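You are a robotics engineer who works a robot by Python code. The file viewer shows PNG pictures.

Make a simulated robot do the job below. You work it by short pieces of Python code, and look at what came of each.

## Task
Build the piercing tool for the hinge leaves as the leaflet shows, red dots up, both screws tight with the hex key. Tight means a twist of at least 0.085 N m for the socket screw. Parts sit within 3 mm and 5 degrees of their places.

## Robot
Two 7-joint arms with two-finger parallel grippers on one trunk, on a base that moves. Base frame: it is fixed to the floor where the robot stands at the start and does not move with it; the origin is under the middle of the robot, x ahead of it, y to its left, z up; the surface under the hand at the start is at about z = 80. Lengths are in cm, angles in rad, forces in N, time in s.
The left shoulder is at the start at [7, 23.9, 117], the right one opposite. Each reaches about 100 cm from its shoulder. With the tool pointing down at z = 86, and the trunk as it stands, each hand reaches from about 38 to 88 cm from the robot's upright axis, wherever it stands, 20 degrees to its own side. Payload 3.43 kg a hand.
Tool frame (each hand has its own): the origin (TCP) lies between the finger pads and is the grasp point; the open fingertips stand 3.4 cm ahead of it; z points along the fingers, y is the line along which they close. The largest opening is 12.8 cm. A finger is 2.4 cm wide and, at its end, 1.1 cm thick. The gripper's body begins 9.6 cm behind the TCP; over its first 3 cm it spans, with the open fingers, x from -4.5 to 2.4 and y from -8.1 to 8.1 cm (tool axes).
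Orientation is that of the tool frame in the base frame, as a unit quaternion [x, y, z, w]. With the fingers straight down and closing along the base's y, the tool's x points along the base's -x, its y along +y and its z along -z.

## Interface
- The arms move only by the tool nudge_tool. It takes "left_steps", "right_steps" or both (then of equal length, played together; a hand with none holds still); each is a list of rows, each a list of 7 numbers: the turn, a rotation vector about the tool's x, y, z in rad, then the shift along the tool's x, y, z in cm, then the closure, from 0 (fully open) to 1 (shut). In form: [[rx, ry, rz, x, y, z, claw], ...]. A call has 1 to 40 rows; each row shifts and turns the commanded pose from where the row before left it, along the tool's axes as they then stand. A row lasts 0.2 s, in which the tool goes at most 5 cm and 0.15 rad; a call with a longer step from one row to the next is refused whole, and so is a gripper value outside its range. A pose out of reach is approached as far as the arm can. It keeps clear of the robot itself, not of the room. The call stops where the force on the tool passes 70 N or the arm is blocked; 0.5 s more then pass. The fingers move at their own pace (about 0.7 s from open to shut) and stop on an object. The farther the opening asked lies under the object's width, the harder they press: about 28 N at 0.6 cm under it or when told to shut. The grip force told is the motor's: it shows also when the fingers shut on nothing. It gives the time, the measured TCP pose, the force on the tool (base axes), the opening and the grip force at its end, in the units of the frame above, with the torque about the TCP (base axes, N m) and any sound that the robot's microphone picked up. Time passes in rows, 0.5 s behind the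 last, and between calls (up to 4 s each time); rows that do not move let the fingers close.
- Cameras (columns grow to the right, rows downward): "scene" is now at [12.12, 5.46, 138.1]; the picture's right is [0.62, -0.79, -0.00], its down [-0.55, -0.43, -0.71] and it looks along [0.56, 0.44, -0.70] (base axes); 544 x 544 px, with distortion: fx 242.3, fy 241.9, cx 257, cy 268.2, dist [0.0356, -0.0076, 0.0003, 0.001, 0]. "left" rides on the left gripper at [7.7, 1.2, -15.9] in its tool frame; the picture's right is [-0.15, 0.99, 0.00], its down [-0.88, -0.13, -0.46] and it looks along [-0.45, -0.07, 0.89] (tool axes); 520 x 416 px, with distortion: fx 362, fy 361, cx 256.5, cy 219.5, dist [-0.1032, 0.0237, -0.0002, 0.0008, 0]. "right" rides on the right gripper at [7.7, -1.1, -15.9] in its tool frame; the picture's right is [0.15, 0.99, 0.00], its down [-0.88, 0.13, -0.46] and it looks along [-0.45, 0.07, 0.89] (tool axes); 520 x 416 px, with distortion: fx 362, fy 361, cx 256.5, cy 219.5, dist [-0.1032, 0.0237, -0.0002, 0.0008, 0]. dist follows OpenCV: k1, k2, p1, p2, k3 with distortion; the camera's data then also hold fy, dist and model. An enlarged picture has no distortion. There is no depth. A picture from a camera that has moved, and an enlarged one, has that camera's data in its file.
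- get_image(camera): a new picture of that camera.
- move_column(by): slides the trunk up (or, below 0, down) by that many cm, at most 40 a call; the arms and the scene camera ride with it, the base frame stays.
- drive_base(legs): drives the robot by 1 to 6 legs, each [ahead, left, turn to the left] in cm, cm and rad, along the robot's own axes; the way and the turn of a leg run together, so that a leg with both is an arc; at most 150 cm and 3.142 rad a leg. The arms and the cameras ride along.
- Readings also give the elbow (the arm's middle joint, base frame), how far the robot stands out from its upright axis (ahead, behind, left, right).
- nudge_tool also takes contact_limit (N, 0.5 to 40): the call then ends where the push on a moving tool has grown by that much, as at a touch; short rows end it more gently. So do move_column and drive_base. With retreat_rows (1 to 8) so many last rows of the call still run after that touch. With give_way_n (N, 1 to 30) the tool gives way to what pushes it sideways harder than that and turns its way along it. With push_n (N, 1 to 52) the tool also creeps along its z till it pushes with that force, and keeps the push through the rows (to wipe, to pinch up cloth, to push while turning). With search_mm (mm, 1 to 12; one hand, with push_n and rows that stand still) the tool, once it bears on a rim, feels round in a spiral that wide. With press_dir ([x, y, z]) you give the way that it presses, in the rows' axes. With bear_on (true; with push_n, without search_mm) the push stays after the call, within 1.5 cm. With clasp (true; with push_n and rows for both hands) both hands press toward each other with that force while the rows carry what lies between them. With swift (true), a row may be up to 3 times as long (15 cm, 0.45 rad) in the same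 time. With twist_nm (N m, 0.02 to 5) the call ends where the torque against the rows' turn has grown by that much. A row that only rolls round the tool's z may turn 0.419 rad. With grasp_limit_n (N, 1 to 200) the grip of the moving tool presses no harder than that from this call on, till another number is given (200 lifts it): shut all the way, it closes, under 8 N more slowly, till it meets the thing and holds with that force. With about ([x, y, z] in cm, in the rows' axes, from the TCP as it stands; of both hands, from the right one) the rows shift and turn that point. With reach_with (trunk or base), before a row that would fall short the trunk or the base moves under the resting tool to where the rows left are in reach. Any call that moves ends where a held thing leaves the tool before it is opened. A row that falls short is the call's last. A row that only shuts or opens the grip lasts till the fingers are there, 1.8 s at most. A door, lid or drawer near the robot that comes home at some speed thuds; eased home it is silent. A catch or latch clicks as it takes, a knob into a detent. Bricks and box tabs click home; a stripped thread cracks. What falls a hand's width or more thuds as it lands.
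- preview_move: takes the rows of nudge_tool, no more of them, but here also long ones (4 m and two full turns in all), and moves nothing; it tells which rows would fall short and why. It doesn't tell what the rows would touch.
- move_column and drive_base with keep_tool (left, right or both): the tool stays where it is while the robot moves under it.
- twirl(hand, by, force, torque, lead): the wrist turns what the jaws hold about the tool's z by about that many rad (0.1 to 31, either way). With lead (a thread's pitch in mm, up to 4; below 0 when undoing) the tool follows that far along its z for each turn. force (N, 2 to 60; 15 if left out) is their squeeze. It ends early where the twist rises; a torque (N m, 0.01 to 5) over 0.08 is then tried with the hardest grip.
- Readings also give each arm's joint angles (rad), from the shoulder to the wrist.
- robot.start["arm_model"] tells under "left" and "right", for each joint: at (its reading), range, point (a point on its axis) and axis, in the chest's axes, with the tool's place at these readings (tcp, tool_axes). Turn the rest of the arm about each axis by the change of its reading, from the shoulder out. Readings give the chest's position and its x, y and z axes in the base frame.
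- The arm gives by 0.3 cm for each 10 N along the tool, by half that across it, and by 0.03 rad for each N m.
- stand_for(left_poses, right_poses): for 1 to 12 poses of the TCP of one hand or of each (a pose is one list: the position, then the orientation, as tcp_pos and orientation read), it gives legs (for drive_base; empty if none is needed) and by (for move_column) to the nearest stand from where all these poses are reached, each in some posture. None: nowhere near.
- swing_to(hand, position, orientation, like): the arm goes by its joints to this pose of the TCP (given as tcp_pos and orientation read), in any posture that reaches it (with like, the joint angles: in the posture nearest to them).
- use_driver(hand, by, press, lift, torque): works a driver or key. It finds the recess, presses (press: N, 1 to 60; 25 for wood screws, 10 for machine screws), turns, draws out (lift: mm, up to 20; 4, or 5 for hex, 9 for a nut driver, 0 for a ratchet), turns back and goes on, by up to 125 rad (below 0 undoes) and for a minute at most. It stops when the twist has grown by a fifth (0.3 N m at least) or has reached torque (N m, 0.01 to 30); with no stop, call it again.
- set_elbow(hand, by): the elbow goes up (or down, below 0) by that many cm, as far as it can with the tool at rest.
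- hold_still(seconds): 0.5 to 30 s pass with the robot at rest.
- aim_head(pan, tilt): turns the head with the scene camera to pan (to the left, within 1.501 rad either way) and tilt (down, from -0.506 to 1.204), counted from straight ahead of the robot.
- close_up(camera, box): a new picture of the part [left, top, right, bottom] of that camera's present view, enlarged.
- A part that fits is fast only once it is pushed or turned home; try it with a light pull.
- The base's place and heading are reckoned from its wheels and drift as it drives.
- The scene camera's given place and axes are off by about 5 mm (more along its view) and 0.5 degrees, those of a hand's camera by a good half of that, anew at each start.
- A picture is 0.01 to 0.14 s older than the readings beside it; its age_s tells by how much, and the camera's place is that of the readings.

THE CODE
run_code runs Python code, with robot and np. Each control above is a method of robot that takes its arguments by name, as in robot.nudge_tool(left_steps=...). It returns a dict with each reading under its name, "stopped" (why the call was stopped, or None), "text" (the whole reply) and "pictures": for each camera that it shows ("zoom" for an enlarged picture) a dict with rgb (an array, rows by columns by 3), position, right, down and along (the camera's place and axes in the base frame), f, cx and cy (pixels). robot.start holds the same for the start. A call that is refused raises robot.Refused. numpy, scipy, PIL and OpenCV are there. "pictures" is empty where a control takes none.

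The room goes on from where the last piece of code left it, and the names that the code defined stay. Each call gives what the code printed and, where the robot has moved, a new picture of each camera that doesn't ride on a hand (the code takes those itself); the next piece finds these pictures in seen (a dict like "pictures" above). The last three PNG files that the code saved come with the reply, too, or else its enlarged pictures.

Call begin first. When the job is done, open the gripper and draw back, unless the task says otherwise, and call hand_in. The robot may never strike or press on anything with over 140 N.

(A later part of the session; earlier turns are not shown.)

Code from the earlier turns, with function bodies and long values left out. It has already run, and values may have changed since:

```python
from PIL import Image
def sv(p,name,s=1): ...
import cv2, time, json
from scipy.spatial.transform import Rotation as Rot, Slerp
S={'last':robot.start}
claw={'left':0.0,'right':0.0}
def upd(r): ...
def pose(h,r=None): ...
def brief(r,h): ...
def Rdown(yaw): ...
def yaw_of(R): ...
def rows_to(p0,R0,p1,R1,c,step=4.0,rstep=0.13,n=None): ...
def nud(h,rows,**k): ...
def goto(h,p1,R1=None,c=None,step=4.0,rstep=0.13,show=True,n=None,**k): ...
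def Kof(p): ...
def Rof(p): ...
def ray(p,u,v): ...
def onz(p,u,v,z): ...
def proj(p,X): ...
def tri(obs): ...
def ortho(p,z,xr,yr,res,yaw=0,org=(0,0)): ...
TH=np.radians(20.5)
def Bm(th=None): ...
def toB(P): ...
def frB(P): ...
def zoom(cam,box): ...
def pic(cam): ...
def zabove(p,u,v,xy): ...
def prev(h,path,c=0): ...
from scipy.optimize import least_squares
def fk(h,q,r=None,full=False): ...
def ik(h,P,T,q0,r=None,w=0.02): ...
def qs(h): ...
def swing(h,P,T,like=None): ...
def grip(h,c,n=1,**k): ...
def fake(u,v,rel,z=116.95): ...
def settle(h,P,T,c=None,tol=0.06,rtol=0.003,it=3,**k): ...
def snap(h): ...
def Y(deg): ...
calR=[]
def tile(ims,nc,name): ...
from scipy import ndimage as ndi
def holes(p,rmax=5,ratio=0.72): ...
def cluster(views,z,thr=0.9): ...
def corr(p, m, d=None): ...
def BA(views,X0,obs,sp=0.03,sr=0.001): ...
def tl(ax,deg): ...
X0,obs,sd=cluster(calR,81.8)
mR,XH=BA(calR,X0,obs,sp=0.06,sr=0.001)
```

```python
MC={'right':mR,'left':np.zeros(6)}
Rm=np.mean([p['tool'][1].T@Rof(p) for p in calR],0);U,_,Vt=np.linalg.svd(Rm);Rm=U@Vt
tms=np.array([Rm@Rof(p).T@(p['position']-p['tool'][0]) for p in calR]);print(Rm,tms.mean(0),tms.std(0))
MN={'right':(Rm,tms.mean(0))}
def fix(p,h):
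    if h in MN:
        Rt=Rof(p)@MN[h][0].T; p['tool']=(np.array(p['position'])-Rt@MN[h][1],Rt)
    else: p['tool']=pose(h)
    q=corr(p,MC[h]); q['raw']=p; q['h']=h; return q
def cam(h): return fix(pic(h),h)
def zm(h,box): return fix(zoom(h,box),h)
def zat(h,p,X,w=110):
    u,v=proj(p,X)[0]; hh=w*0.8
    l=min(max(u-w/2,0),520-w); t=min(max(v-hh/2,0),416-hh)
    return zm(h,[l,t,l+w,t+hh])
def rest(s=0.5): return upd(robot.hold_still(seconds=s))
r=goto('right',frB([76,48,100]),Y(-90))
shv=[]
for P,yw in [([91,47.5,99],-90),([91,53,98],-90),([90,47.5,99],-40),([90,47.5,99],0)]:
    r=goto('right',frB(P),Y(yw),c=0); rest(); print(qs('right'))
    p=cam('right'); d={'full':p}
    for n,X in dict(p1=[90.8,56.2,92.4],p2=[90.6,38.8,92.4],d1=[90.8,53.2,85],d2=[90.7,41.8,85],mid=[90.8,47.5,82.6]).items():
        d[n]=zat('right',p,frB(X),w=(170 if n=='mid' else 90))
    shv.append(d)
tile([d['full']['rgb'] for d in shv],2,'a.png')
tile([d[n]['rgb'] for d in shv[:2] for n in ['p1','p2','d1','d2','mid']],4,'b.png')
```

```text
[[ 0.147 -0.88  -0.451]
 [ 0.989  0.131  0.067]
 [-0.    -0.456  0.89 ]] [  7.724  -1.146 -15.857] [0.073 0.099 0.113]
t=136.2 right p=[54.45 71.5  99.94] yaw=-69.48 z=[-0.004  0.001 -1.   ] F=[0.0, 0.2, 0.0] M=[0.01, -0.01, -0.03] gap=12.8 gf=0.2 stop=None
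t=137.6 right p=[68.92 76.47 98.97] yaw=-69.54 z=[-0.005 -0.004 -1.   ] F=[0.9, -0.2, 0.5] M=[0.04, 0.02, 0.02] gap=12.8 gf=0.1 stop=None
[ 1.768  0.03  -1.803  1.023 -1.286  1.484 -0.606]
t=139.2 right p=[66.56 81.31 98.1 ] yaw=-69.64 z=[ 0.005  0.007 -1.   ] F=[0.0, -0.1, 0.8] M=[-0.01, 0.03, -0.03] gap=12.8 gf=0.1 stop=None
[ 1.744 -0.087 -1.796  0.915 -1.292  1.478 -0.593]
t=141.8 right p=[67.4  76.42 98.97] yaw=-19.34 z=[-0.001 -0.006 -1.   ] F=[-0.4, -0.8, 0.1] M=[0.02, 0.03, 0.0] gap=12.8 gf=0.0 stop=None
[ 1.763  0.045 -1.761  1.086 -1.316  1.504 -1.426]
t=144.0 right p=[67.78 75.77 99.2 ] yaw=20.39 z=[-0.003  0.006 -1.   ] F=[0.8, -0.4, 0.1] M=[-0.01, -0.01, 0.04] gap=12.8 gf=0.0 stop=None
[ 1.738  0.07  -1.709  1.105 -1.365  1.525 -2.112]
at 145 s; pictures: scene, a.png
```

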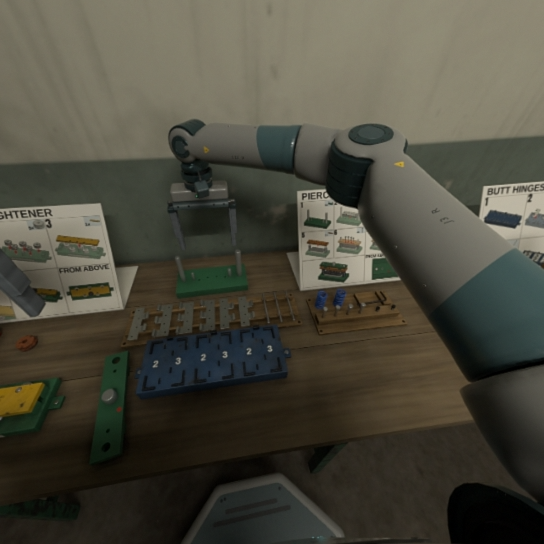

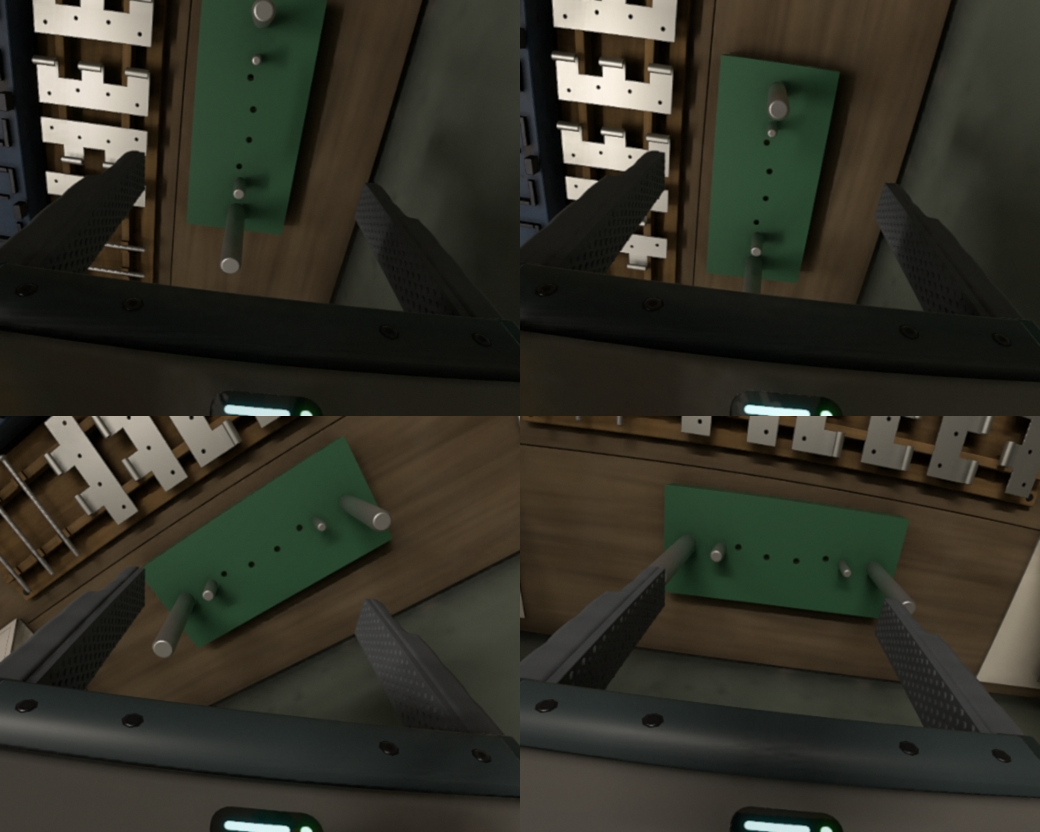

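```python
for i in range(3):
    r=rest(); p=cam('right'); print(r['t'],pose('right')[0],p['tool'][0],p['raw']['position'],holes(p,ratio=0.6)[:1])
print([ (n,shv[0][n]['rgb'].shape,shv[0][n]['position']) for n in shv[0]])
tile([d[n]['rgb'] for d in shv[:2] for n in ['p1','p2','d1','d2']],4,'b.png')
```

```text
145.0 [67.78 75.81 99.19] [67.696 75.933 99.091] [ 60.91  72.04 114.94] [[245.307  15.583]]
145.5 [67.78 75.81 99.19] [67.697 75.944 99.091] [ 60.91  72.05 114.94] [[245.256  15.573]]
146.1 [67.78 75.81 99.19] [67.697 75.944 99.101] [ 60.91  72.05 114.95] [[245.27   15.556]]
[('full', (416, 520, 3), array([ 65.369,  83.516, 115.377])), ('p1', (417, 520, 3), array([ 65.369,  83.516, 115.377])), ('p2', (417, 520, 3), array([ 65.369,  83.516, 115.377])), ('d1', (417, 520, 3), array([ 65.369,  83.516, 115.377])), ('d2', (417, 520, 3), array([ 65.369,  83.516, 115.377])), ('mid', (417, 520, 3), array([ 65.369,  83.516, 115.377]))]
at 146 s; pictures: scene
```

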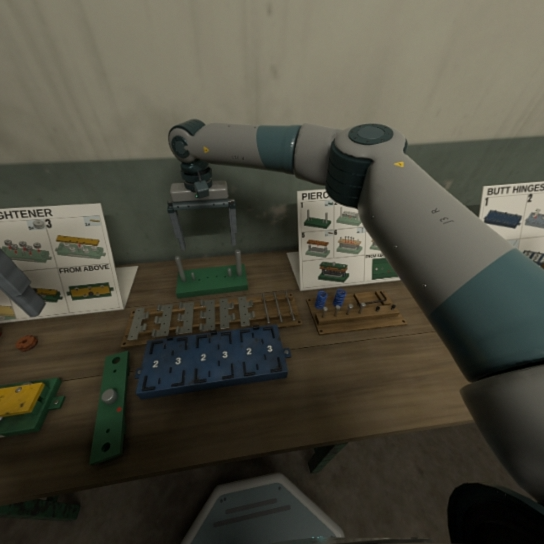

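```python
def rect(p,C,half,res):
    # top view in bench axes round C (bench coords); image x = -v, image y = -u
    n=int(round(half/res)); s=np.arange(-n,n+1)*res
    V,U=np.meshgrid(-s,-s)
    P=frB(np.stack([C[0]+U,C[1]+V,np.full(U.shape,C[2])],-1).reshape(-1,3))
    Xc=(P-np.array(p['position']))@Rof(p); x=Xc[:,0]/Xc[:,2];y=Xc[:,1]/Xc[:,2]
    if p.get('dist') is not None:
        k1,k2,p1,p2,k3=p['dist']; r2=x*x+y*y; f=1+k1*r2+k2*r2**2+k3*r2**3
        x,y=x*f+2*p1*x*y+p2*(r2+2*x*x),y*f+p1*(r2+2*y*y)+2*p2*x*y
    u=(x*p['f']+p['cx']).reshape(U.shape).astype(np.float32);v=(y*p.get('fy',p['f'])+p['cy']).reshape(U.shape).astype(np.float32)
    return cv2.remap(p['rgb'],u,v,cv2.INTER_CUBIC,borderMode=cv2.BORDER_REPLICATE),n
def bright(im,g=0.7):
    x=im.astype(float); x=x/max(np.percentile(x,99.5),30); return (np.clip(x,0,1)**g*255).astype(np.uint8)
DBG=[]
def circ(p,C,r0,pol,srch=0.3,rt=0.15,dbg=True,lab='',fixr=False,ch=None):
    # pol=+1: brighter outside (a hole); -1: brighter inside; 0 either
    half=r0*(1+rt)+srch+0.15; res=half/130
    im,n=rect(p,C,half,res)
    g=im.astype(np.float32).mean(2) if ch is None else im.astype(np.float32)@np.array(ch,np.float32)
    if ch is None: g=np.log(g+8)
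    pxs=np.linalg.norm(frB(C)-p['position'])/p['f']/res
    g=cv2.GaussianBlur(g,(0,0),max(1.0,0.6*pxs)); gy,gx=np.gradient(g)
    th=np.linspace(0,2*np.pi,72,endpoint=False);cs,sn=np.cos(th),np.sin(th)
    sc_=np.percentile(np.hypot(gx,gy),92)+1e-6
    best=(-1e9,);st=max(1,int(srch/res/20));k=int(srch/res)
    cy,cx=np.mgrid[n-k:n+k+1:st,n-k:n+k+1:st]
    for rr in np.linspace(r0*(1-rt),r0*(1+rt),9)/res:
        iy=np.round(cy[...,None]+rr*sn).astype(int);ix=np.round(cx[...,None]+rr*cs).astype(int)
        d=(gx[iy,ix]*cs+gy[iy,ix]*sn)/sc_
        s=np.tanh(d*pol if pol else np.abs(d)).mean(-1); j=np.unravel_index(s.argmax(),s.shape)
        if s[j]>best[0]: best=(s[j],cx[j],cy[j],rr)
    c=np.array(best[1:],float)
    if fixr: c[2]=r0/res
    for w in (max(4,1.5*pxs),max(3,1.2*pxs)):
        t=np.linspace(-w,w,25); R_=c[2]+t
        yy=c[1]+R_[None]*sn[:,None];xx=c[0]+R_[None]*cs[:,None]
        d=ndi.map_coordinates(gx,[yy,xx],order=1)*cs[:,None]+ndi.map_coordinates(gy,[yy,xx],order=1)*sn[:,None]
        d=d*pol if pol else np.abs(d); j=d.argmax(1); a=np.arange(72); ok=(j>0)&(j<24)&(d[a,j]>0.25*np.median(d[a,j]))
        ex,ey=xx[a,j][ok],yy[a,j][ok]
        if ok.sum()<8: break
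        s=least_squares(lambda c:np.r_[np.hypot(ex-c[0],ey-c[1])-c[2],(30 if fixr else 0)*(c[2]-r0/res)],c,loss='cauchy',f_scale=0.8); c=s.x
    X=np.array([C[0]-(c[1]-n)*res,C[1]-(c[0]-n)*res,C[2]])
    if dbg:
        o=bright(im).copy()
        for a in th[::2]: cv2.circle(o,(int(round(c[0]+c[2]*np.cos(a))),int(round(c[1]+c[2]*np.sin(a)))),1,(255,0,0),-1)
        cv2.putText(o,f"{lab} {c[2]*res*20:.2f}mm {best[0]:.2f}",(2,14),cv2.FONT_HERSHEY_SIMPLEX,0.5,(255,255,0),1); DBG.append(o)
    return X,c[2]*res,best[0]
def showdbg(name='d.png',nc=6):
    if DBG: tile(DBG,min(nc,len(DBG)),name)
    DBG.clear()
tile([bright(d[n]['rgb']) for d in shv[:3] for n in ['p1','p2','d2']],3,'b.png')
```

```text
at 146 s; pictures: b.png
```

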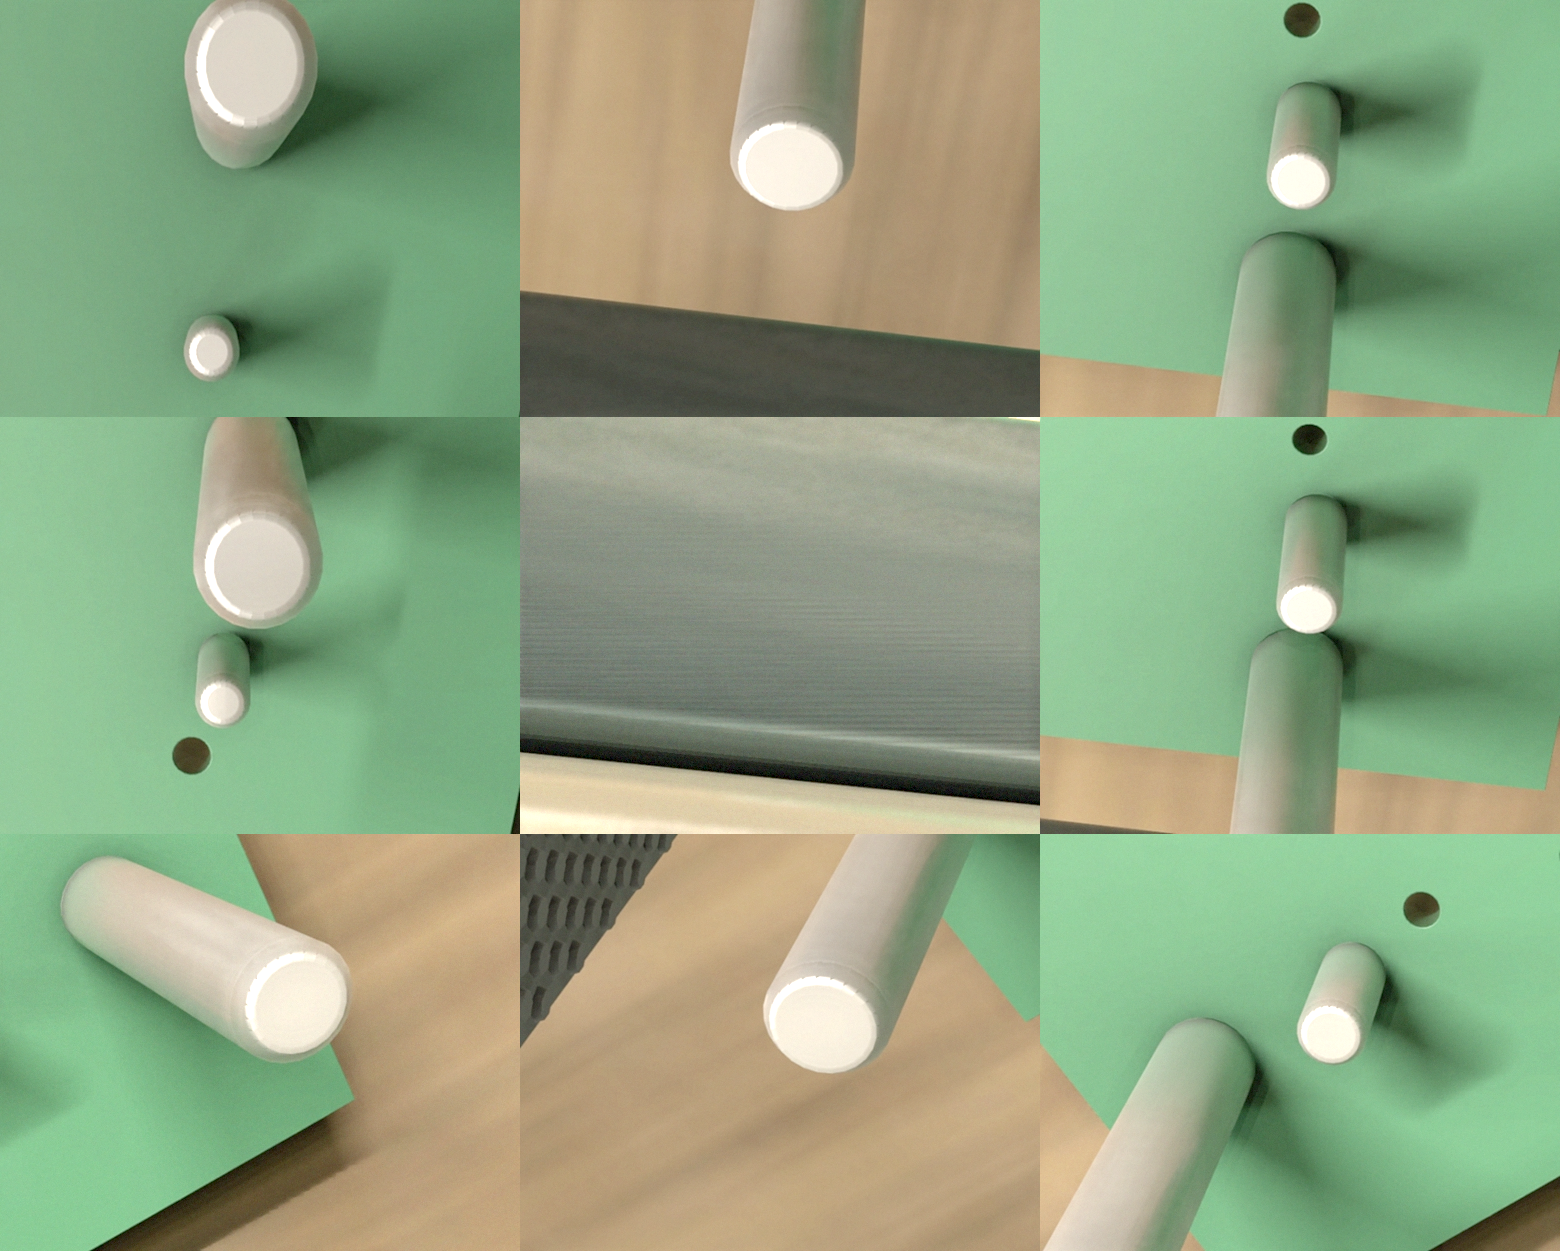

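```python
def inside(p,X,m=12):
    u,v=proj(p,frB(X))[0]; h,w=p['rgb'].shape[:2]; return m<u<w-m and m<v<h-m
def mapfit(ob,nv,X0,sp=0.07,verbose=True):
    # ob: (view index, name, camera origin B, direction B); per-view translation
    names=list(X0); 
    def f(x):
        D=x[:3*nv].reshape(-1,3);X=x[3*nv:].reshape(-1,3)
        res=[np.cross(X[names.index(n)]-o-D[k],d)/0.006 for k,n,o,d in ob]
        return np.r_[np.concatenate(res),D.ravel()/sp,(X-np.array([X0[n] for n in names])).ravel()/2]
    s=least_squares(f,np.r_[np.zeros(3*nv),np.array([X0[n] for n in names],float).ravel()],loss='soft_l1',f_scale=2)
    X={n:s.x[3*nv:].reshape(-1,3)[i] for i,n in enumerate(names)};D=s.x[:3*nv].reshape(-1,3)
    if verbose:
        e=np.linalg.norm(s.fun[:3*len(ob)].reshape(-1,3),axis=1)*0.006
        for n in names: print(n,X[n],np.array([e[i] for i,o in enumerate(ob) if o[1]==n]))
        print('D',D)
    return X,D
def obs_of(k,n,p,X):
    o=toB(p['position']);d=np.array(X)-o; return (k,n,o,d/np.linalg.norm(d))
G=dict(p1=([91,56.2,92.4],0.62,-1),p2=([90.8,38.8,92.4],0.72,-1),d1=([91,53.2,85.3],0.28,-1),d2=([90.8,41.8,85.3],0.42,-1),
       h1=([90.6,51.5,82.5],0.27,1),h2=([91.2,48.9,82.5],0.27,1),h3=([91.2,46.1,82.5],0.27,1),h4=([90.6,43.4,82.5],0.27,1))
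ob=[]
for k,d in enumerate(shv):
    for n,(C,r0,pol) in G.items():
        if (k,n) in [(1,'p2'),(3,'p2')]: continue
        p=d[n] if n in d else d['mid']
        X,rr,s=circ(p,C,r0,pol,srch=0.7,rt=0.2,lab=n)
        print(k,n,X,round(rr,3),round(s,2))
        if s>0.45: ob.append(obs_of(k,n,p,X))
showdbg()
SH,D=mapfit(ob,4,{n:G[n][0] for n in G})
```

```text
0 p1 [90.596 56.907 92.4  ] 0.552 0.99
0 p2 [90.641 39.453 92.4  ] 0.701 1.0
0 d1 [90.604 53.819 85.3  ] 0.31 0.97
0 d2 [90.628 42.415 85.3  ] 0.461 0.96
0 h1 [90.294 52.232 82.5  ] 0.291 1.0
0 h2 [90.898 49.557 82.5  ] 0.289 1.0
0 h3 [90.906 46.781 82.5  ] 0.288 1.0
0 h4 [90.318 44.094 82.5  ] 0.287 1.0
1 p1 [90.684 56.831 92.4  ] 0.552 0.92
1 d1 [90.709 53.687 85.3  ] 0.308 0.98
1 d2 [90.775 42.283 85.3  ] 0.463 0.98
1 h1 [90.408 52.138 82.5  ] 0.29 1.0
1 h2 [91.021 49.458 82.5  ] 0.286 1.0
1 h3 [91.036 46.679 82.5  ] 0.282 1.0
1 h4 [90.457 43.993 82.5  ] 0.282 1.0
2 p1 [90.6  56.79 92.4 ] 0.555 0.97
2 p2 [90.679 39.378 92.4  ] 0.702 1.0
2 d1 [90.683 53.742 85.3  ] 0.312 1.0
2 d2 [90.732 42.361 85.3  ] 0.458 0.97
2 h1 [90.346 52.141 82.5  ] 0.293 1.0
2 h2 [90.948 49.464 82.5  ] 0.293 1.0
2 h3 [90.959 46.686 82.5  ] 0.29 1.0
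2 h4 [90.376 44.003 82.5  ] 0.289 1.0
3 p1 [90.518 56.908 92.4  ] 0.708 0.28
3 d1 [90.48  53.644 85.3  ] 0.247 0.45
3 d2 [90.696 42.53  85.3  ] 0.422 0.35
3 h1 [90.275 52.274 82.5  ] 0.189 0.57
3 h2 [90.874 49.644 82.5  ] 0.197 0.68
3 h3 [90.959 46.936 82.5  ] 0.292 0.74
3 h4 [91.301 43.01  82.5  ] 0.247 0.49
p1 [90.455 56.727 93.28 ] [0.01  0.017 0.003]
p2 [90.508 39.991 93.361] [0. 0.]
d1 [90.463 53.772 86.75 ] [0.009 0.009 0.001]
d2 [90.502 42.934 86.794] [0.008 0.012 0.004]
h1 [90.176 52.232 83.825] [0.004 0.007 0.024 0.016]
h2 [90.749 49.689 83.926] [0.005 0.007 0.007 0.036]
h3 [90.758 47.074 84.057] [0.01  0.011 0.041 0.057]
h4 [90.215 44.427 83.872] [0.021 0.001 0.009 1.333]
D [[-0.126 -0.12   0.009]
 [-0.217 -0.238  0.074]
 [ 0.117  0.105  0.039]
 [ 0.284  0.228 -0.273]]
at 146 s; pictures: d.png
```

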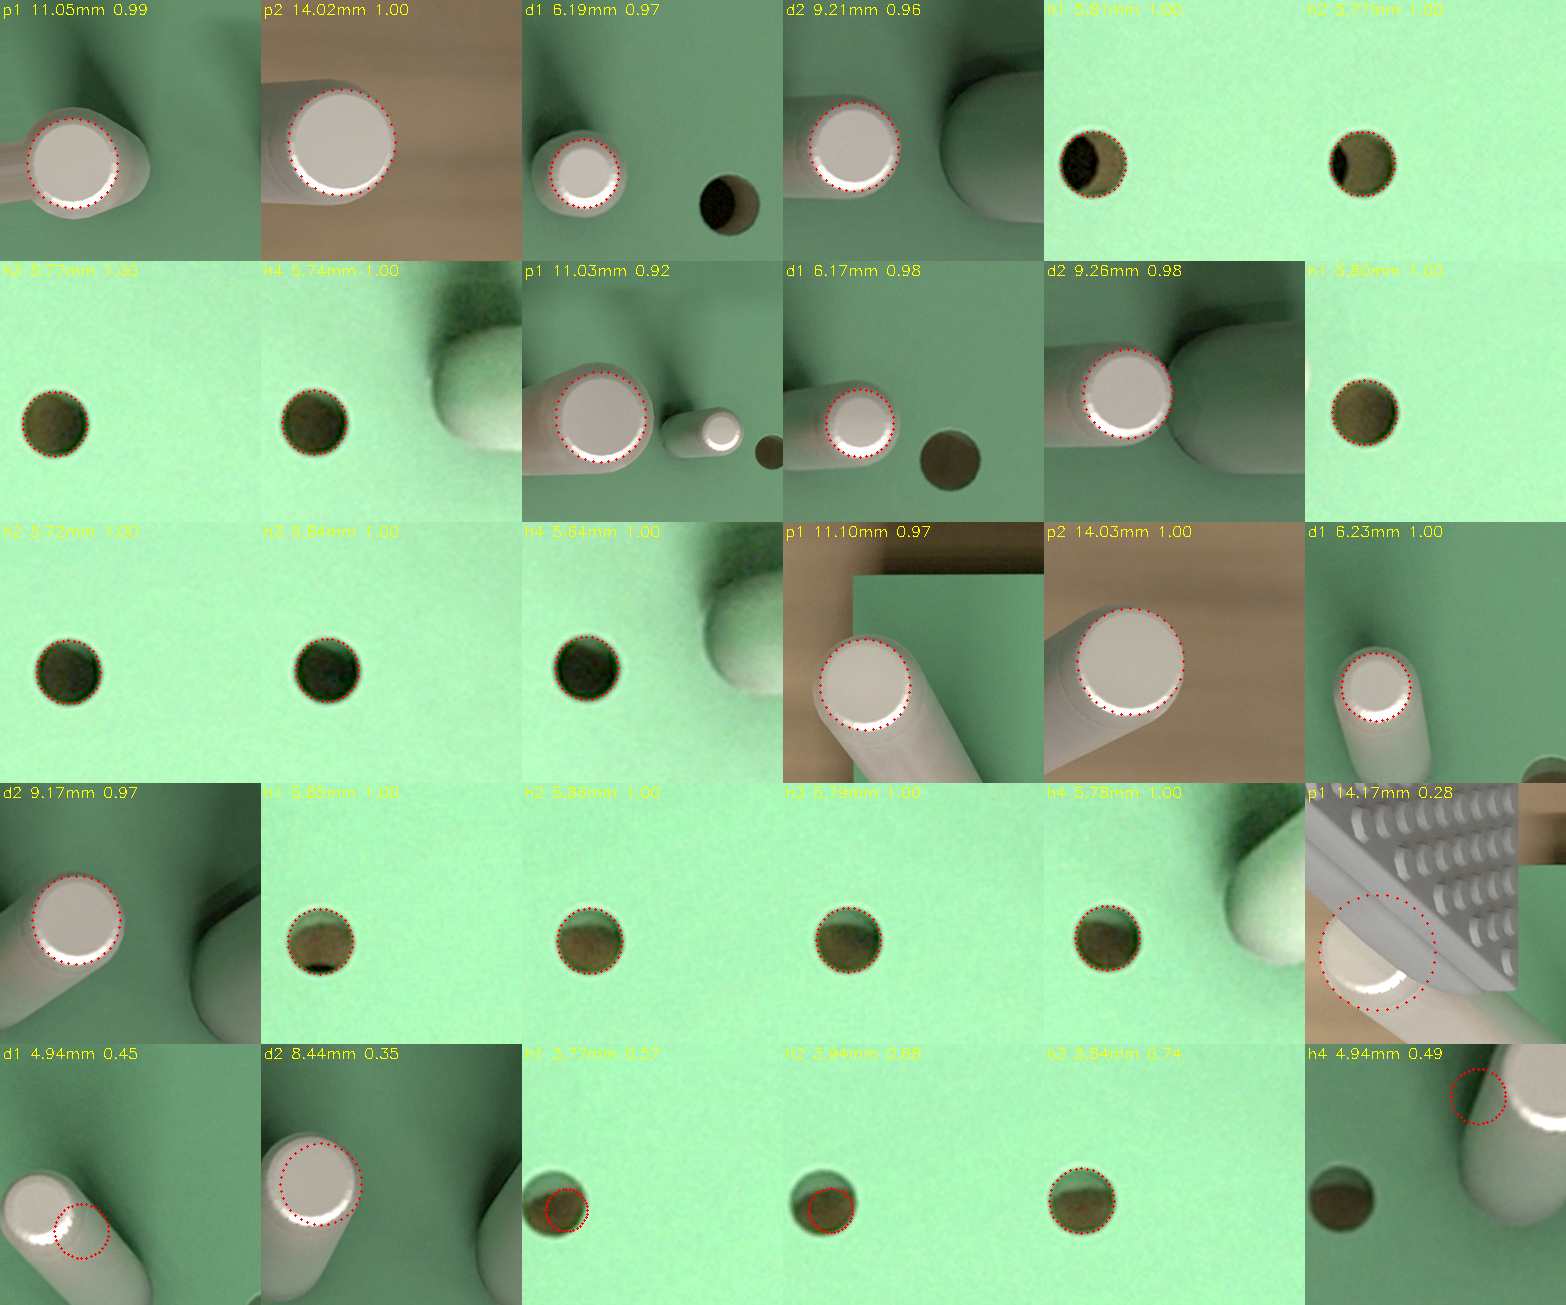

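```python
XHB=toB(XH)
def hinge_obs(p):
    H=holes(p); out=[]
    if len(H)==0: return out
    uv=proj(p,XH)
    for j,x in enumerate(uv):
        d=np.linalg.norm(H-x,axis=1)
        if d.min()<6: 
            o,dd=ray(p,*H[d.argmin()]); out.append((XHB[j],toB(o),toB(dd)))
    return out
def locate(L,sp=0.07,sig=0.006):
    # L: (landmark, origin, dir) -> translation of the camera
    s=least_squares(lambda D:np.r_[np.concatenate([np.cross(X-o-D,d)/sig for X,o,d in L]),D/sp],np.zeros(3),loss='soft_l1',f_scale=2)
    return s.x,np.linalg.norm(s.fun[:-3].reshape(-1,3),axis=1)*sig
def shift(p,D):
    q=dict(p);q['position']=p['position']+frB(D);q['tool']=(p['tool'][0]+frB(D),p['tool'][1]);return q
DS=[]
for d in shv:
    L=hinge_obs(d['full']); D,e=locate(L) if L else (np.zeros(3),[]); print(len(L),D,e); DS.append(D)
G=dict(p1=([90.6,56.85,92.4],0.55,-1),p2=([90.65,39.4,92.4],0.70,-1),d1=([90.65,53.8,85.3],0.31,-1),d2=([90.7,42.4,85.3],0.46,-1),
       h1=([90.35,52.2,82.5],0.29,1),h2=([90.95,49.5,82.5],0.29,1),h3=([90.95,46.75,82.5],0.29,1),h4=([90.35,44.05,82.5],0.29,1))
ob=[]
for k,d in enumerate(shv):
    for n,(C,r0,pol) in G.items():
        if (k,n) in [(1,'p2'),(3,'p2'),(3,'p1')]: continue
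        p=shift(d[n] if n in d else d['mid'],DS[k])
        X,rr,s=circ(p,C,r0,pol,srch=0.4,rt=0.05,lab=n,dbg=False)
        print(k,n,X,round(rr,3),round(s,2))
        if s>0.7: ob.append(obs_of(k,n,p,X))
SH,D=mapfit(ob,4,{n:G[n][0] for n in G},sp=0.02)
```

```text
13 [-0.144 -0.112 -0.071] [0.011 0.008 0.008 0.008 0.014 0.006 0.001 0.003 0.009 0.004 0.015 0.01  0.006]
14 [-0.266  0.02  -0.024] [0.014 0.013 0.003 0.018 0.011 0.003 0.005 0.005 0.01  0.011 0.008 0.003 0.011 0.005]
6 [-0.174  0.058 -0.005] [0.01  0.004 0.003 0.006 0.005 0.004]
6 [-0.16  -0.144 -0.086] [0.019 0.014 0.015 0.005 0.002 0.008]
0 p1 [90.45 56.79 92.4 ] 0.551 0.92
0 p2 [90.498 39.387 92.4  ] 0.698 0.97
0 d1 [90.459 53.709 85.3  ] 0.309 0.95
0 d2 [90.487 42.338 85.3  ] 0.457 0.95
0 h1 [90.15  52.126 82.5  ] 0.29 1.0
0 h2 [90.753 49.457 82.5  ] 0.287 1.0
0 h3 [90.761 46.686 82.5  ] 0.288 1.0
0 h4 [90.175 44.007 82.5  ] 0.286 1.0
1 p1 [90.416 56.855 92.4  ] 0.551 0.88
1 d1 [90.442 53.711 85.3  ] 0.307 0.93
1 d2 [90.507 42.318 85.3  ] 0.462 0.94
1 h1 [90.142 52.165 82.5  ] 0.29 1.0
1 h2 [90.755 49.487 82.5  ] 0.286 1.0
1 h3 [90.769 46.71  82.5  ] 0.281 1.0
1 h4 [90.19  44.025 82.5  ] 0.282 1.0
2 p1 [90.426 56.85  92.4  ] 0.554 0.99
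2 p2 [90.51  39.434 92.4  ] 0.697 1.0
2 d1 [90.509 53.799 85.3  ] 0.312 0.98
2 d2 [90.557 42.421 85.3  ] 0.458 0.99
2 h1 [90.17  52.199 82.5  ] 0.293 1.0
2 h2 [90.773 49.522 82.5  ] 0.293 1.0
2 h3 [90.785 46.744 82.5  ] 0.289 1.0
2 h4 [90.201 44.061 82.5  ] 0.289 1.0
3 d1 [90.496 53.869 85.3  ] 0.313 0.96
3 d2 [90.548 42.506 85.3  ] 0.458 0.97
3 h1 [90.155 52.238 82.5  ] 0.291 1.0
3 h2 [90.764 49.563 82.5  ] 0.291 1.0
3 h3 [90.777 46.79  82.5  ] 0.291 1.0
3 h4 [90.196 44.111 82.5  ] 0.293 1.0
p1 [90.427 56.844 92.389] [0.012 0.018 0.002]
p2 [90.487 39.475 92.47 ] [0. 0.]
d1 [90.435 53.775 85.598] [0.012 0.008 0.003 0.004]
d2 [90.478 42.525 85.631] [0.005 0.012 0.002 0.005]
h1 [90.137 52.193 82.647] [0.005 0.006 0.003 0.   ]
h2 [90.742 49.53  82.645] [0.002 0.001 0.001 0.002]
h3 [90.752 46.769 82.65 ] [0.006 0.004 0.003 0.002]
h4 [90.172 44.101 82.655] [0.009 0.008 0.005 0.003]
D [[-0.011  0.05   0.015]
 [-0.007 -0.009 -0.009]
 [ 0.003 -0.005 -0.013]
 [ 0.016 -0.019  0.006]]
at 146 s; pictures: none, as the robot has not moved
```

```python
SC=np.array([90.452,48.15]); SA=np.radians(0.2); ZS=82.65
def shoe(a,b,z):
    # a: along the shoe (+ = left, thin pillar), b: across (+ = away from robot)
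    return np.array([SC[0]+b*np.cos(SA)-a*np.sin(SA),SC[1]+b*np.sin(SA)+a*np.cos(SA),z])
r=goto('right',frB([66,30,103]),Y(-60))
r=goto('right',frB([55,-10,103]),Y(-90))
plv=[]
for P,yw in [([57,-24.5,104],-90),([57,-24.5,103],0)]:
    r=goto('right',frB(P),Y(yw)) if yw==-90 else goto('right',frB(P),Y(-25)); rest(); print(qs('right'),toB(S['last']['right_elbow']))
    plv.append(cam('right'))
tile([bright(p['rgb']) for p in plv],2,'a.png')
o=[bright(rect(p,[60,-24.5,82.5],16,0.045)[0]) for p in plv]; tile(o,2,'b.png')
```

```text
t=148.5 right p=[ 51.54  51.3  102.82] yaw=-39.26 z=[ 0.005  0.002 -1.   ] F=[0.0, 0.3, 0.4] M=[0.02, -0.01, 0.01] gap=12.8 gf=0.0 stop=None
t=152.0 right p=[ 54.69  10.03 103.25] yaw=-69.54 z=[ 0.001 -0.003 -1.   ] F=[0.3, -1.2, -0.4] M=[0.04, 0.0, 0.02] gap=12.8 gf=0.0 stop=None
t=153.5 right p=[ 61.9   -3.2  103.59] yaw=-69.54 z=[ 0.001  0.004 -1.   ] F=[-0.2, 0.2, 0.5] M=[-0.01, -0.02, 0.0] gap=12.8 gf=0.0 stop=None
[ 2.054  1.707 -1.679  1.768 -1.564  1.944 -1.497] [ 25.169 -23.599 114.84 ]
t=156.4 right p=[ 62.1   -2.94 103.26] yaw=-4.47 z=[-0.006  0.002 -1.   ] F=[0.6, -0.2, 0.4] M=[0.01, 0.02, 0.0] gap=12.8 gf=0.0 stop=None
[ 1.967  1.702 -1.606  1.766 -1.548  1.932 -2.625] [ 25.345 -23.729 114.78 ]
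at 157 s; pictures: scene, a.png, b.png
```

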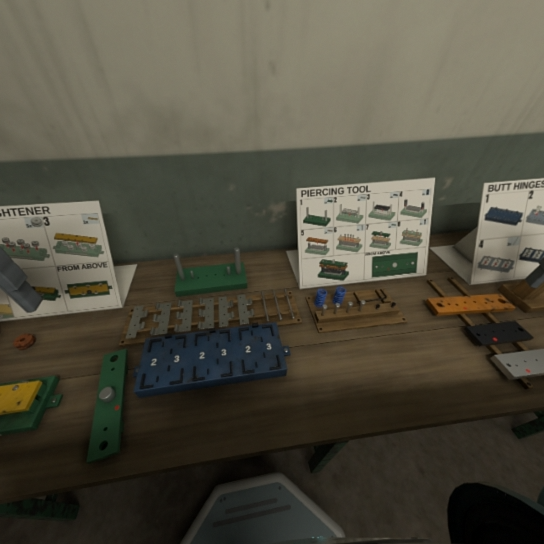

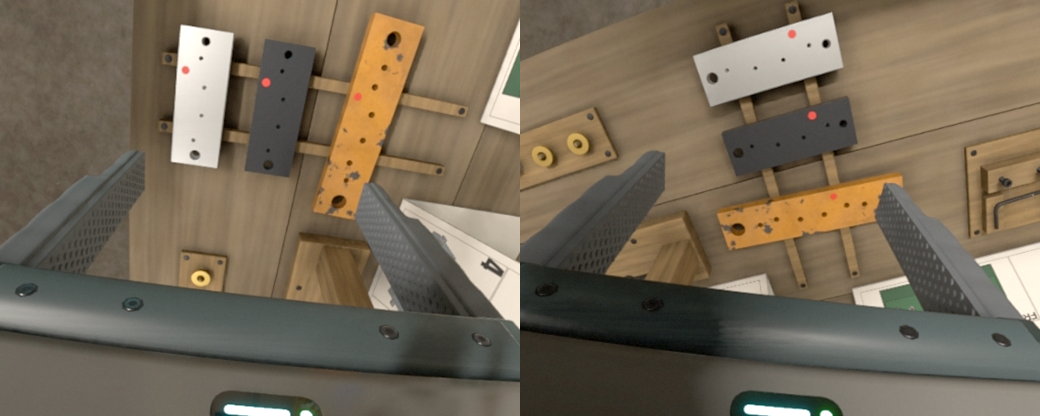

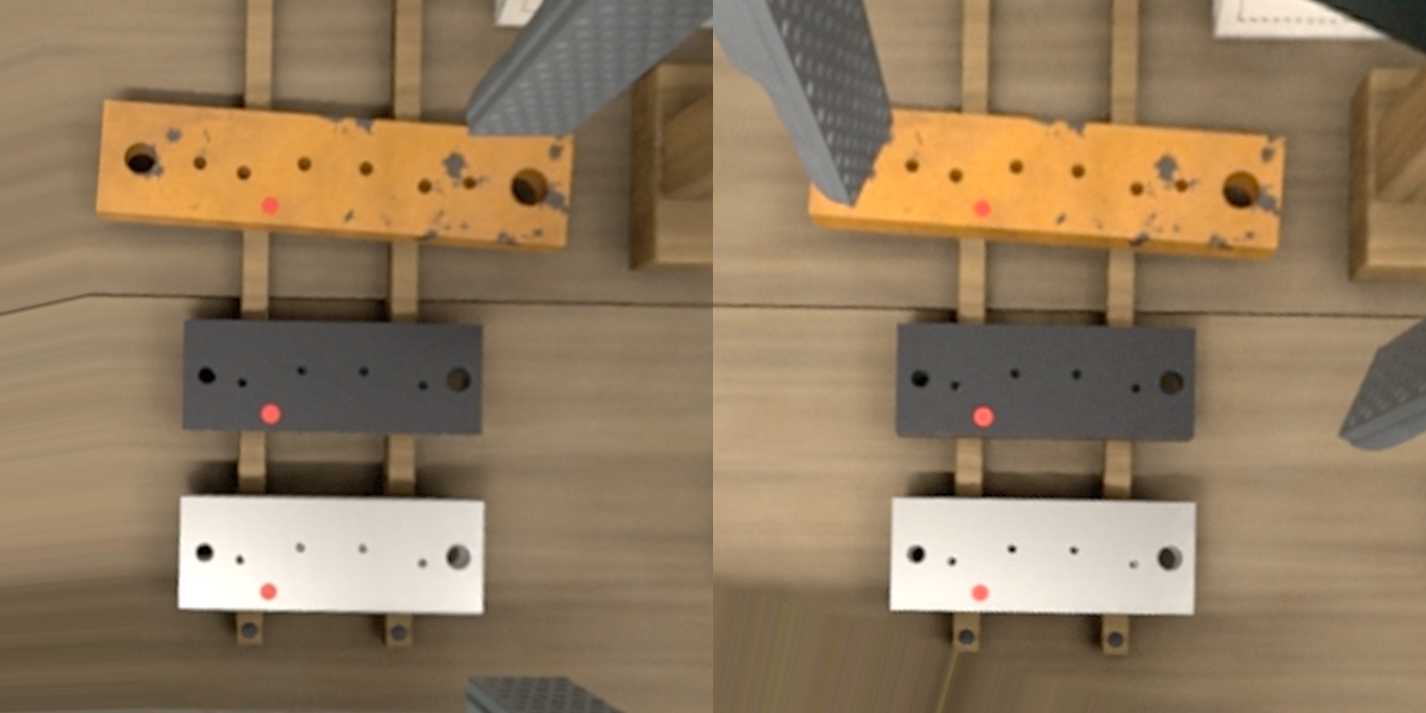

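```python
def PM(c,ang,z=None):
    # part pose: 4x4, part axes (b, a, z) -> bench
    M=np.eye(4);M[:3,:3]=Rot.from_euler('z',ang).as_matrix();M[:3,3]=c;return M
def pt(M,a,b,z=0): return M[:3,:3]@np.array([b,a,z],float)+M[:3,3]
def TM(p):
    M=np.eye(4);M[:3,:3]=Bm().T@p['tool'][1];M[:3,3]=toB(p['tool'][0]);return M
def desc(M):
    e=np.degrees(Rot.from_matrix(M[:3,:3]).as_euler('xyz'));return f"c={M[:3,3]} rot(u,v,z)deg={e}"
HP=dict(h1=(4.046,-0.296),h2=(1.381,0.296),h3=(-1.381,0.296),h4=(-4.046,-0.296))
def feats(**k): return k
GRAY={'D1':(5.625,0,0,0.43,1),'D2':(-5.625,0,0,0.58,1),**{n:(*HP[n],0,0.2,1) for n in HP}}
def measure(h,p,F,M,srch=0.3,rt=0.15,smin=0.6,dbg=True,w=None,ch=None):
    ob=[]
    for n,(a,b,z,r0,pol) in F.items():
        C=pt(M,a,b,z)
        if not inside(p,C,4): continue
        pz=zat(h,p,frB(C),w=w or 90); pz['position']=p['position']
        X,rr,s=circ(pz,C,r0,pol,srch=srch,rt=rt,lab=n,dbg=dbg,ch=ch)
        if s>smin:
            o=toB(p['position']);d=X-o;ob.append(dict(n=n,x=np.array([b,a,z],float),o=o,d=d/np.linalg.norm(d),r=rr,s=s,X=X))
    return ob
def fitpose(ob,M0,sz=1.0,st=0.0005,sxy=3.0,sa=0.3,verbose=True,sig=0.005):
    def mk(x):
        M=M0.copy();M[:3,:3]=Rot.from_rotvec(x[:3]).as_matrix()@M0[:3,:3];M[:3,3]=M0[:3,3]+x[3:];return M
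    def f(x):
        M=mk(x);return np.r_[np.concatenate([np.cross(M[:3,:3]@o['x']+M[:3,3]-o['o'],o['d'])/sig for o in ob]),x[:2]/st,x[2]/sa,x[3:5]/sxy,x[5]/sz]
    s=least_squares(f,np.zeros(6),loss='soft_l1',f_scale=2,x_scale=[.01,.01,.01,.1,.1,.1]);M=mk(s.x)
    if verbose:
        e=np.linalg.norm(s.fun[:3*len(ob)].reshape(-1,3),axis=1)*sig
        print(desc(M),{o['n']:(round(float(x),3),round(float(o['r']*20),2)) for o,x in zip(ob,e)})
    return M
r=goto('right',frB([51.1,-23.4,91]),Y(-91),c=0.5); rest()
p=cam('right'); Mg=PM([51.1,-23.4,82.5],np.radians(-1))
ob=measure('right',p,GRAY,Mg,srch=0.45,rt=0.2); Mg=fitpose(ob,Mg); showdbg()
print(desc(TM(p)),toB(pose('right')[0]),np.degrees(Rot.from_matrix(pose('right')[1].T@p['tool'][1]).as_rotvec()))
Image.fromarray(bright(p['rgb'])).resize((1040,832)).save('a.png')
```

```text
t=159.3 right p=[55.89 -4.02 91.04] yaw=-70.62 z=[ 0.003 -0.002 -1.   ] F=[0.1, -0.2, -0.7] M=[0.02, 0.01, 0.0] gap=6.38 gf=0.1 stop=None
c=[ 51.157 -23.325  82.884] rot(u,v,z)deg=[-0.003  0.    -0.993] {'D1': (0.003, 8.55), 'D2': (0.003, 11.7), 'h1': (0.004, 4.25), 'h2': (0.005, 4.36), 'h3': (0.001, 4.37), 'h4': (0.001, 4.33)}
c=[ 50.993 -23.493  91.016] rot(u,v,z)deg=[179.882  -0.     88.846] [ 50.929 -23.376  91.03 ] [-0.145  0.16   0.031]
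at 160 s; pictures: scene, d.png, a.png
```

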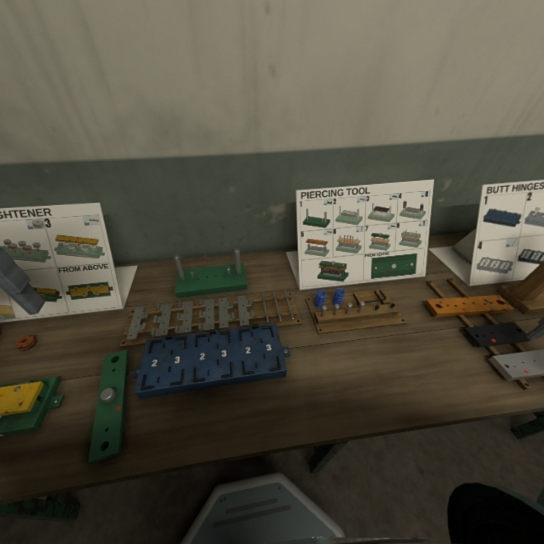

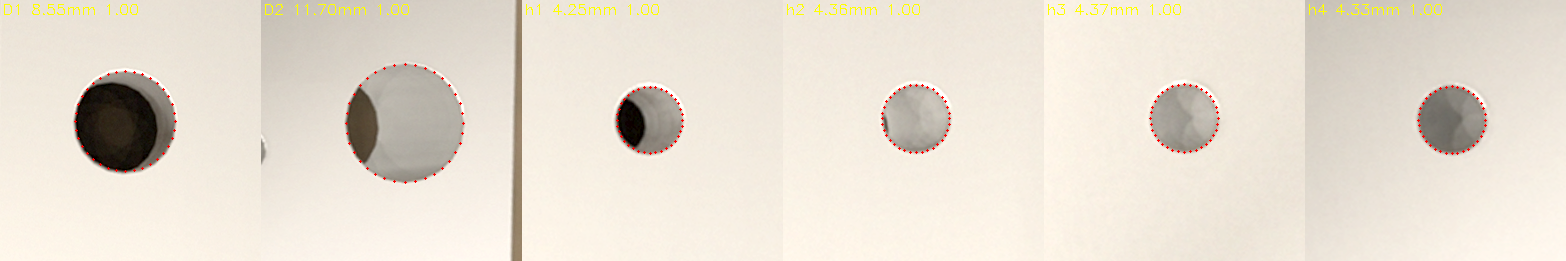

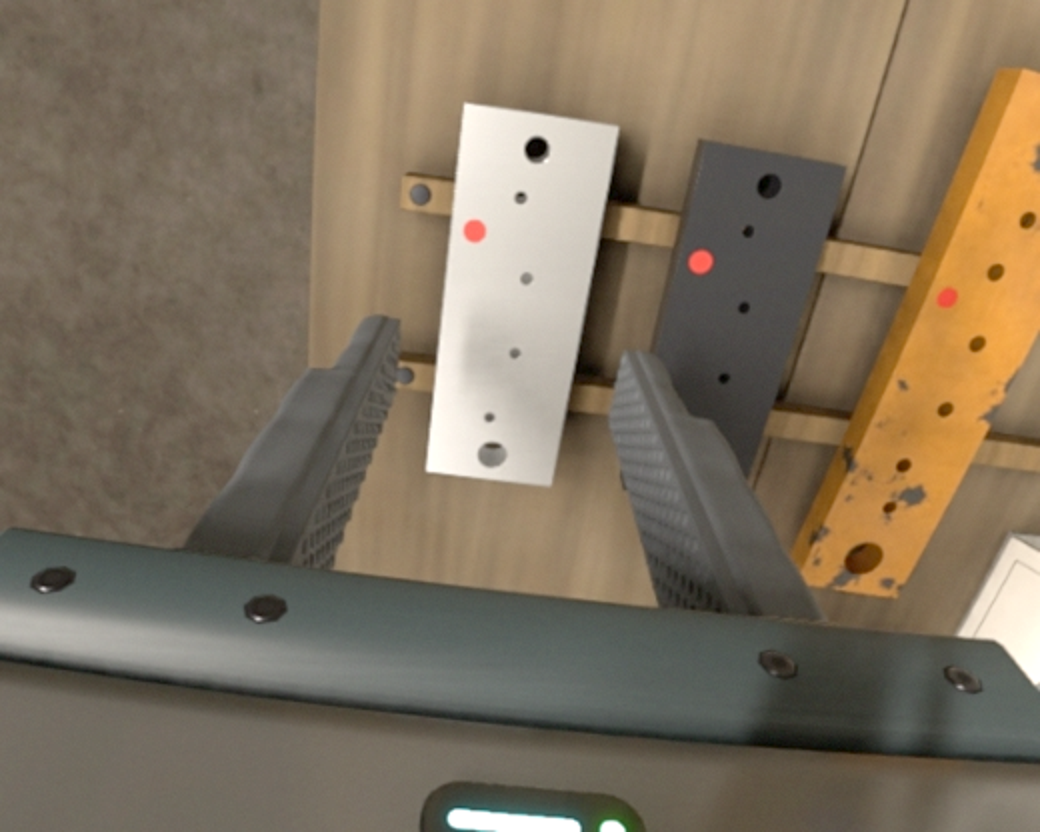

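```python
def YM(c,yw):
    M=np.eye(4);M[:3,:3]=Bm().T@Y(yw);M[:3,3]=c;return M
def yawB(M): return np.degrees(np.arctan2(M[1,0],M[0,0]))
def cur(h):
    p=cam(h);M=TM(p);M[:3,3]=(M[:3,3]+toB(pose(h)[0]))/2;return M
def mv(h,M0,M1,c=None,step=2.0,rstep=0.1,n=None,tail=0,show=True,**k):
    c=claw[h] if c is None else c
    rows=rows_to(frB(M0[:3,3]),Bm()@M0[:3,:3],frB(M1[:3,3]),Bm()@M1[:3,:3],c,step,rstep,n)+[[0,0,0,0,0,0,c]]*tail
    for i in range(0,len(rows),40):
        r=nud(h,rows[i:i+40],**k)
        if r['stopped']: break
    if show: bb(r,h)
    return r
def bb(r,h):
    p,R=pose(h,r)
    print(f"t={r['t']} {h} B={toB(p)} yaw={np.degrees(yaw_of(R)-TH):.2f} F={toB(r[h+'_wrist_force']).round(1)} M={toB(r[h+'_moment']).round(2)} gap={r[h+'_finger_gap']} gf={r[h+'_gripper_force']} stop={r['stopped']}",[l for l in r['text'].split('\n') if 'sound' in l or 'heard' in l or 'micro' in l])
brief=bb
def to(h,c,yw,**k): return mv(h,cur(h),YM(c,yw),**k)
def gapc(g): return 1-g/12.8
c=Mg[:3,3]
r=to('right',[c[0],c[1],87.5],-90+yawB(Mg),c=gapc(6.4))
r=to('right',[c[0],c[1],84.95],-90+yawB(Mg),step=0.5,contact_limit=5); rest()
p=cam('right'); print(desc(TM(p)))
ob=measure('right',p,GRAY,Mg,srch=0.3,rt=0.1,dbg=False); M1=fitpose(ob,Mg); print('in hand',desc(np.linalg.inv(TM(p))@M1))
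Image.fromarray(bright(p['rgb'])).resize((1040,832)).save('a.png')
```

```text
Traceback (most recent call last):
  File "code36", line 22, in <module>
    r=to('right',[c[0],c[1],87.5],-90+yawB(Mg),c=gapc(6.4))
TypeError: to() got multiple values for argument 'c'
at 160 s; pictures: none, as the robot has not moved
```

```python
def to(h,P,yw,**k): return mv(h,cur(h),YM(P,yw),**k)
c=Mg[:3,3]
r=to('right',[c[0],c[1],87.5],-90+yawB(Mg),c=gapc(6.4))
r=to('right',[c[0],c[1],84.95],-90+yawB(Mg),step=0.5,contact_limit=5); rest()
p=cam('right'); print(desc(TM(p)))
ob=measure('right',p,GRAY,Mg,srch=0.3,rt=0.1,dbg=False); M1=fitpose(ob,Mg); print('in hand',desc(np.linalg.inv(TM(p))@M1))
Image.fromarray(bright(p['rgb'])).resize((1040,832)).save('a.png')
```

```text
t=160.7 right B=[ 51.142 -23.434  87.67 ] yaw=-91.12 F=[-1.  -0.6  0.3] M=[-0.01  0.    0.01] gap=6.38 gf=0.1 stop=None []
t=162.4 right B=[ 51.183 -23.183  84.97 ] yaw=-91.12 F=[-0.5  0.6  0.7] M=[-0.01 -0.01  0.  ] gap=6.38 gf=0.1 stop=None []
c=[ 51.119 -23.234  84.906] rot(u,v,z)deg=[179.961   0.164  88.954]
c=[ 51.051 -23.331  82.891] rot(u,v,z)deg=[-0.007  0.001 -0.893] {'D1': (0.005, 8.46), 'D2': (0.002, 11.57), 'h1': (0.002, 4.29), 'h2': (0.006, 4.29), 'h3': (0.002, 4.31), 'h4': (0.002, 4.28)}
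in hand c=[-0.092 -0.067  2.016] rot(u,v,z)deg=[-179.843   -0.039   89.848]
at 163 s; pictures: scene, a.png
```

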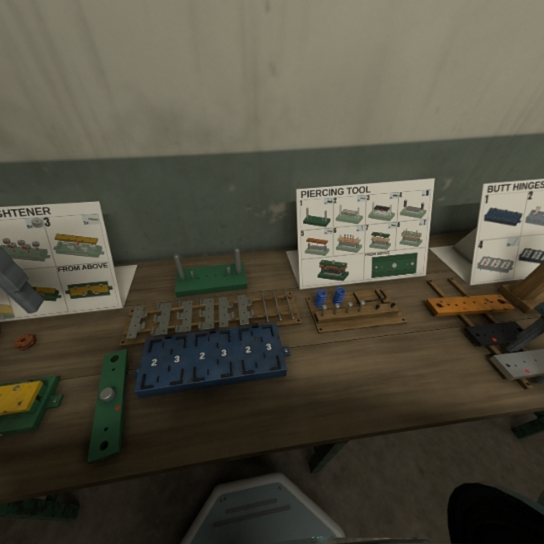

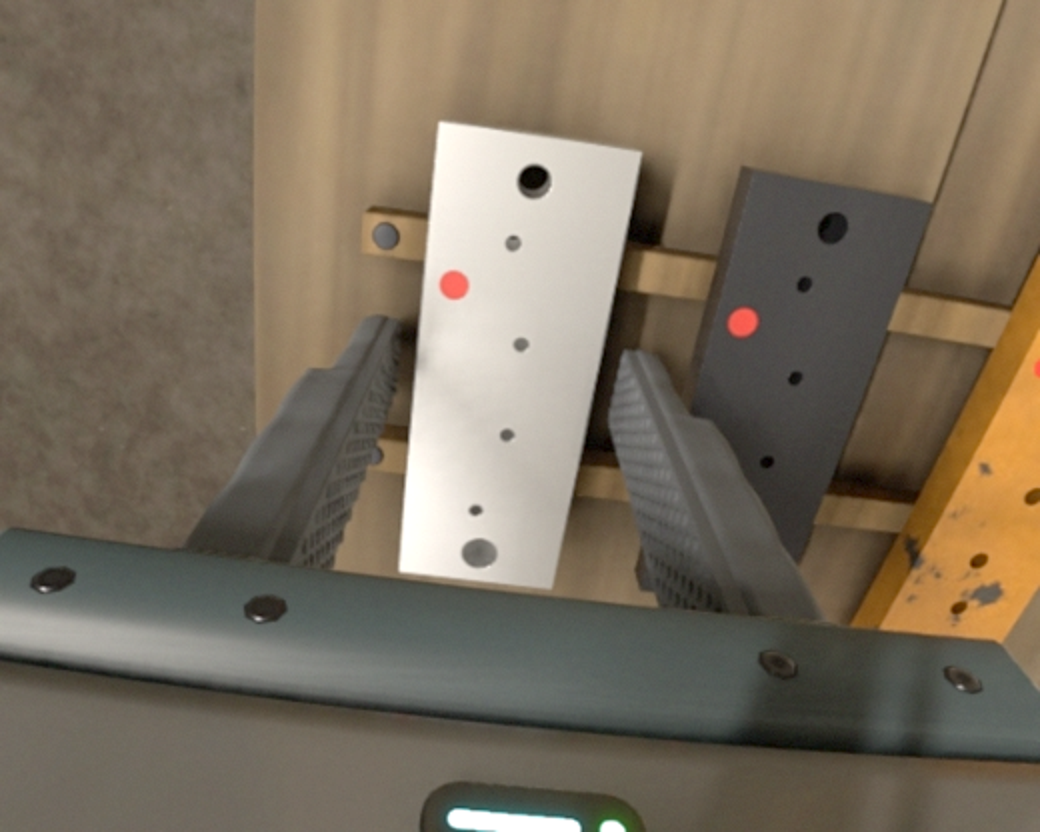

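```python
H0=np.linalg.inv(TM(p))@M1
r=nud('right',[[0,0,0,-0.09,-0.05,0,claw['right']]])
r=grip('right',1.0,3)
r=nud('right',[[0,0,0,0,0,-0.2,1]]*6); bb(r,'right'); r=rest(1); bb(r,'right')
def inhand(h,F,H,p=None,dbg=False,srch=0.3,st=0.05,**k):
    p=p or cam(h); T=TM(p); M=T@H
    ob=measure(h,p,F,M,srch=srch,rt=0.1,dbg=dbg,**k); M=fitpose(ob,M,st=st); H=np.linalg.inv(T)@M
    print('  in hand',desc(H)); return H,p
Hg,p=inhand('right',GRAY,H0)
```

```text
t=164.3 right B=[ 51.062 -23.191  84.87 ] yaw=-91.12 F=[-0.8  2.  -0.4] M=[-0.13 -0.12  0.01] gap=4.94 gf=28.3 stop=None []
t=165.9 right B=[ 51.12  -23.351  86.03 ] yaw=-91.12 F=[-0.1  0.1 -8.2] M=[-0.01 -0.02  0.02] gap=4.94 gf=27.6 stop=None []
t=166.9 right B=[ 51.125 -23.364  86.02 ] yaw=-91.12 F=[ 0.3 -0.9 -7.9] M=[ 0.02 -0.03 -0.02] gap=4.94 gf=28.0 stop=None []
c=[ 51.103 -23.474  84.008] rot(u,v,z)deg=[-0.034  0.293 -0.933] {'D1': (0.004, 8.47), 'D2': (0.002, 11.55), 'h1': (0.004, 4.33), 'h2': (0.003, 4.28), 'h3': (0.003, 4.31), 'h4': (0.002, 4.28)}
  in hand c=[-0.059  0.032  2.022] rot(u,v,z)deg=[179.962  -0.129  89.906]
at 167 s; pictures: scene, 230_zoom.png, 231_zoom.png, 232_zoom.png
```

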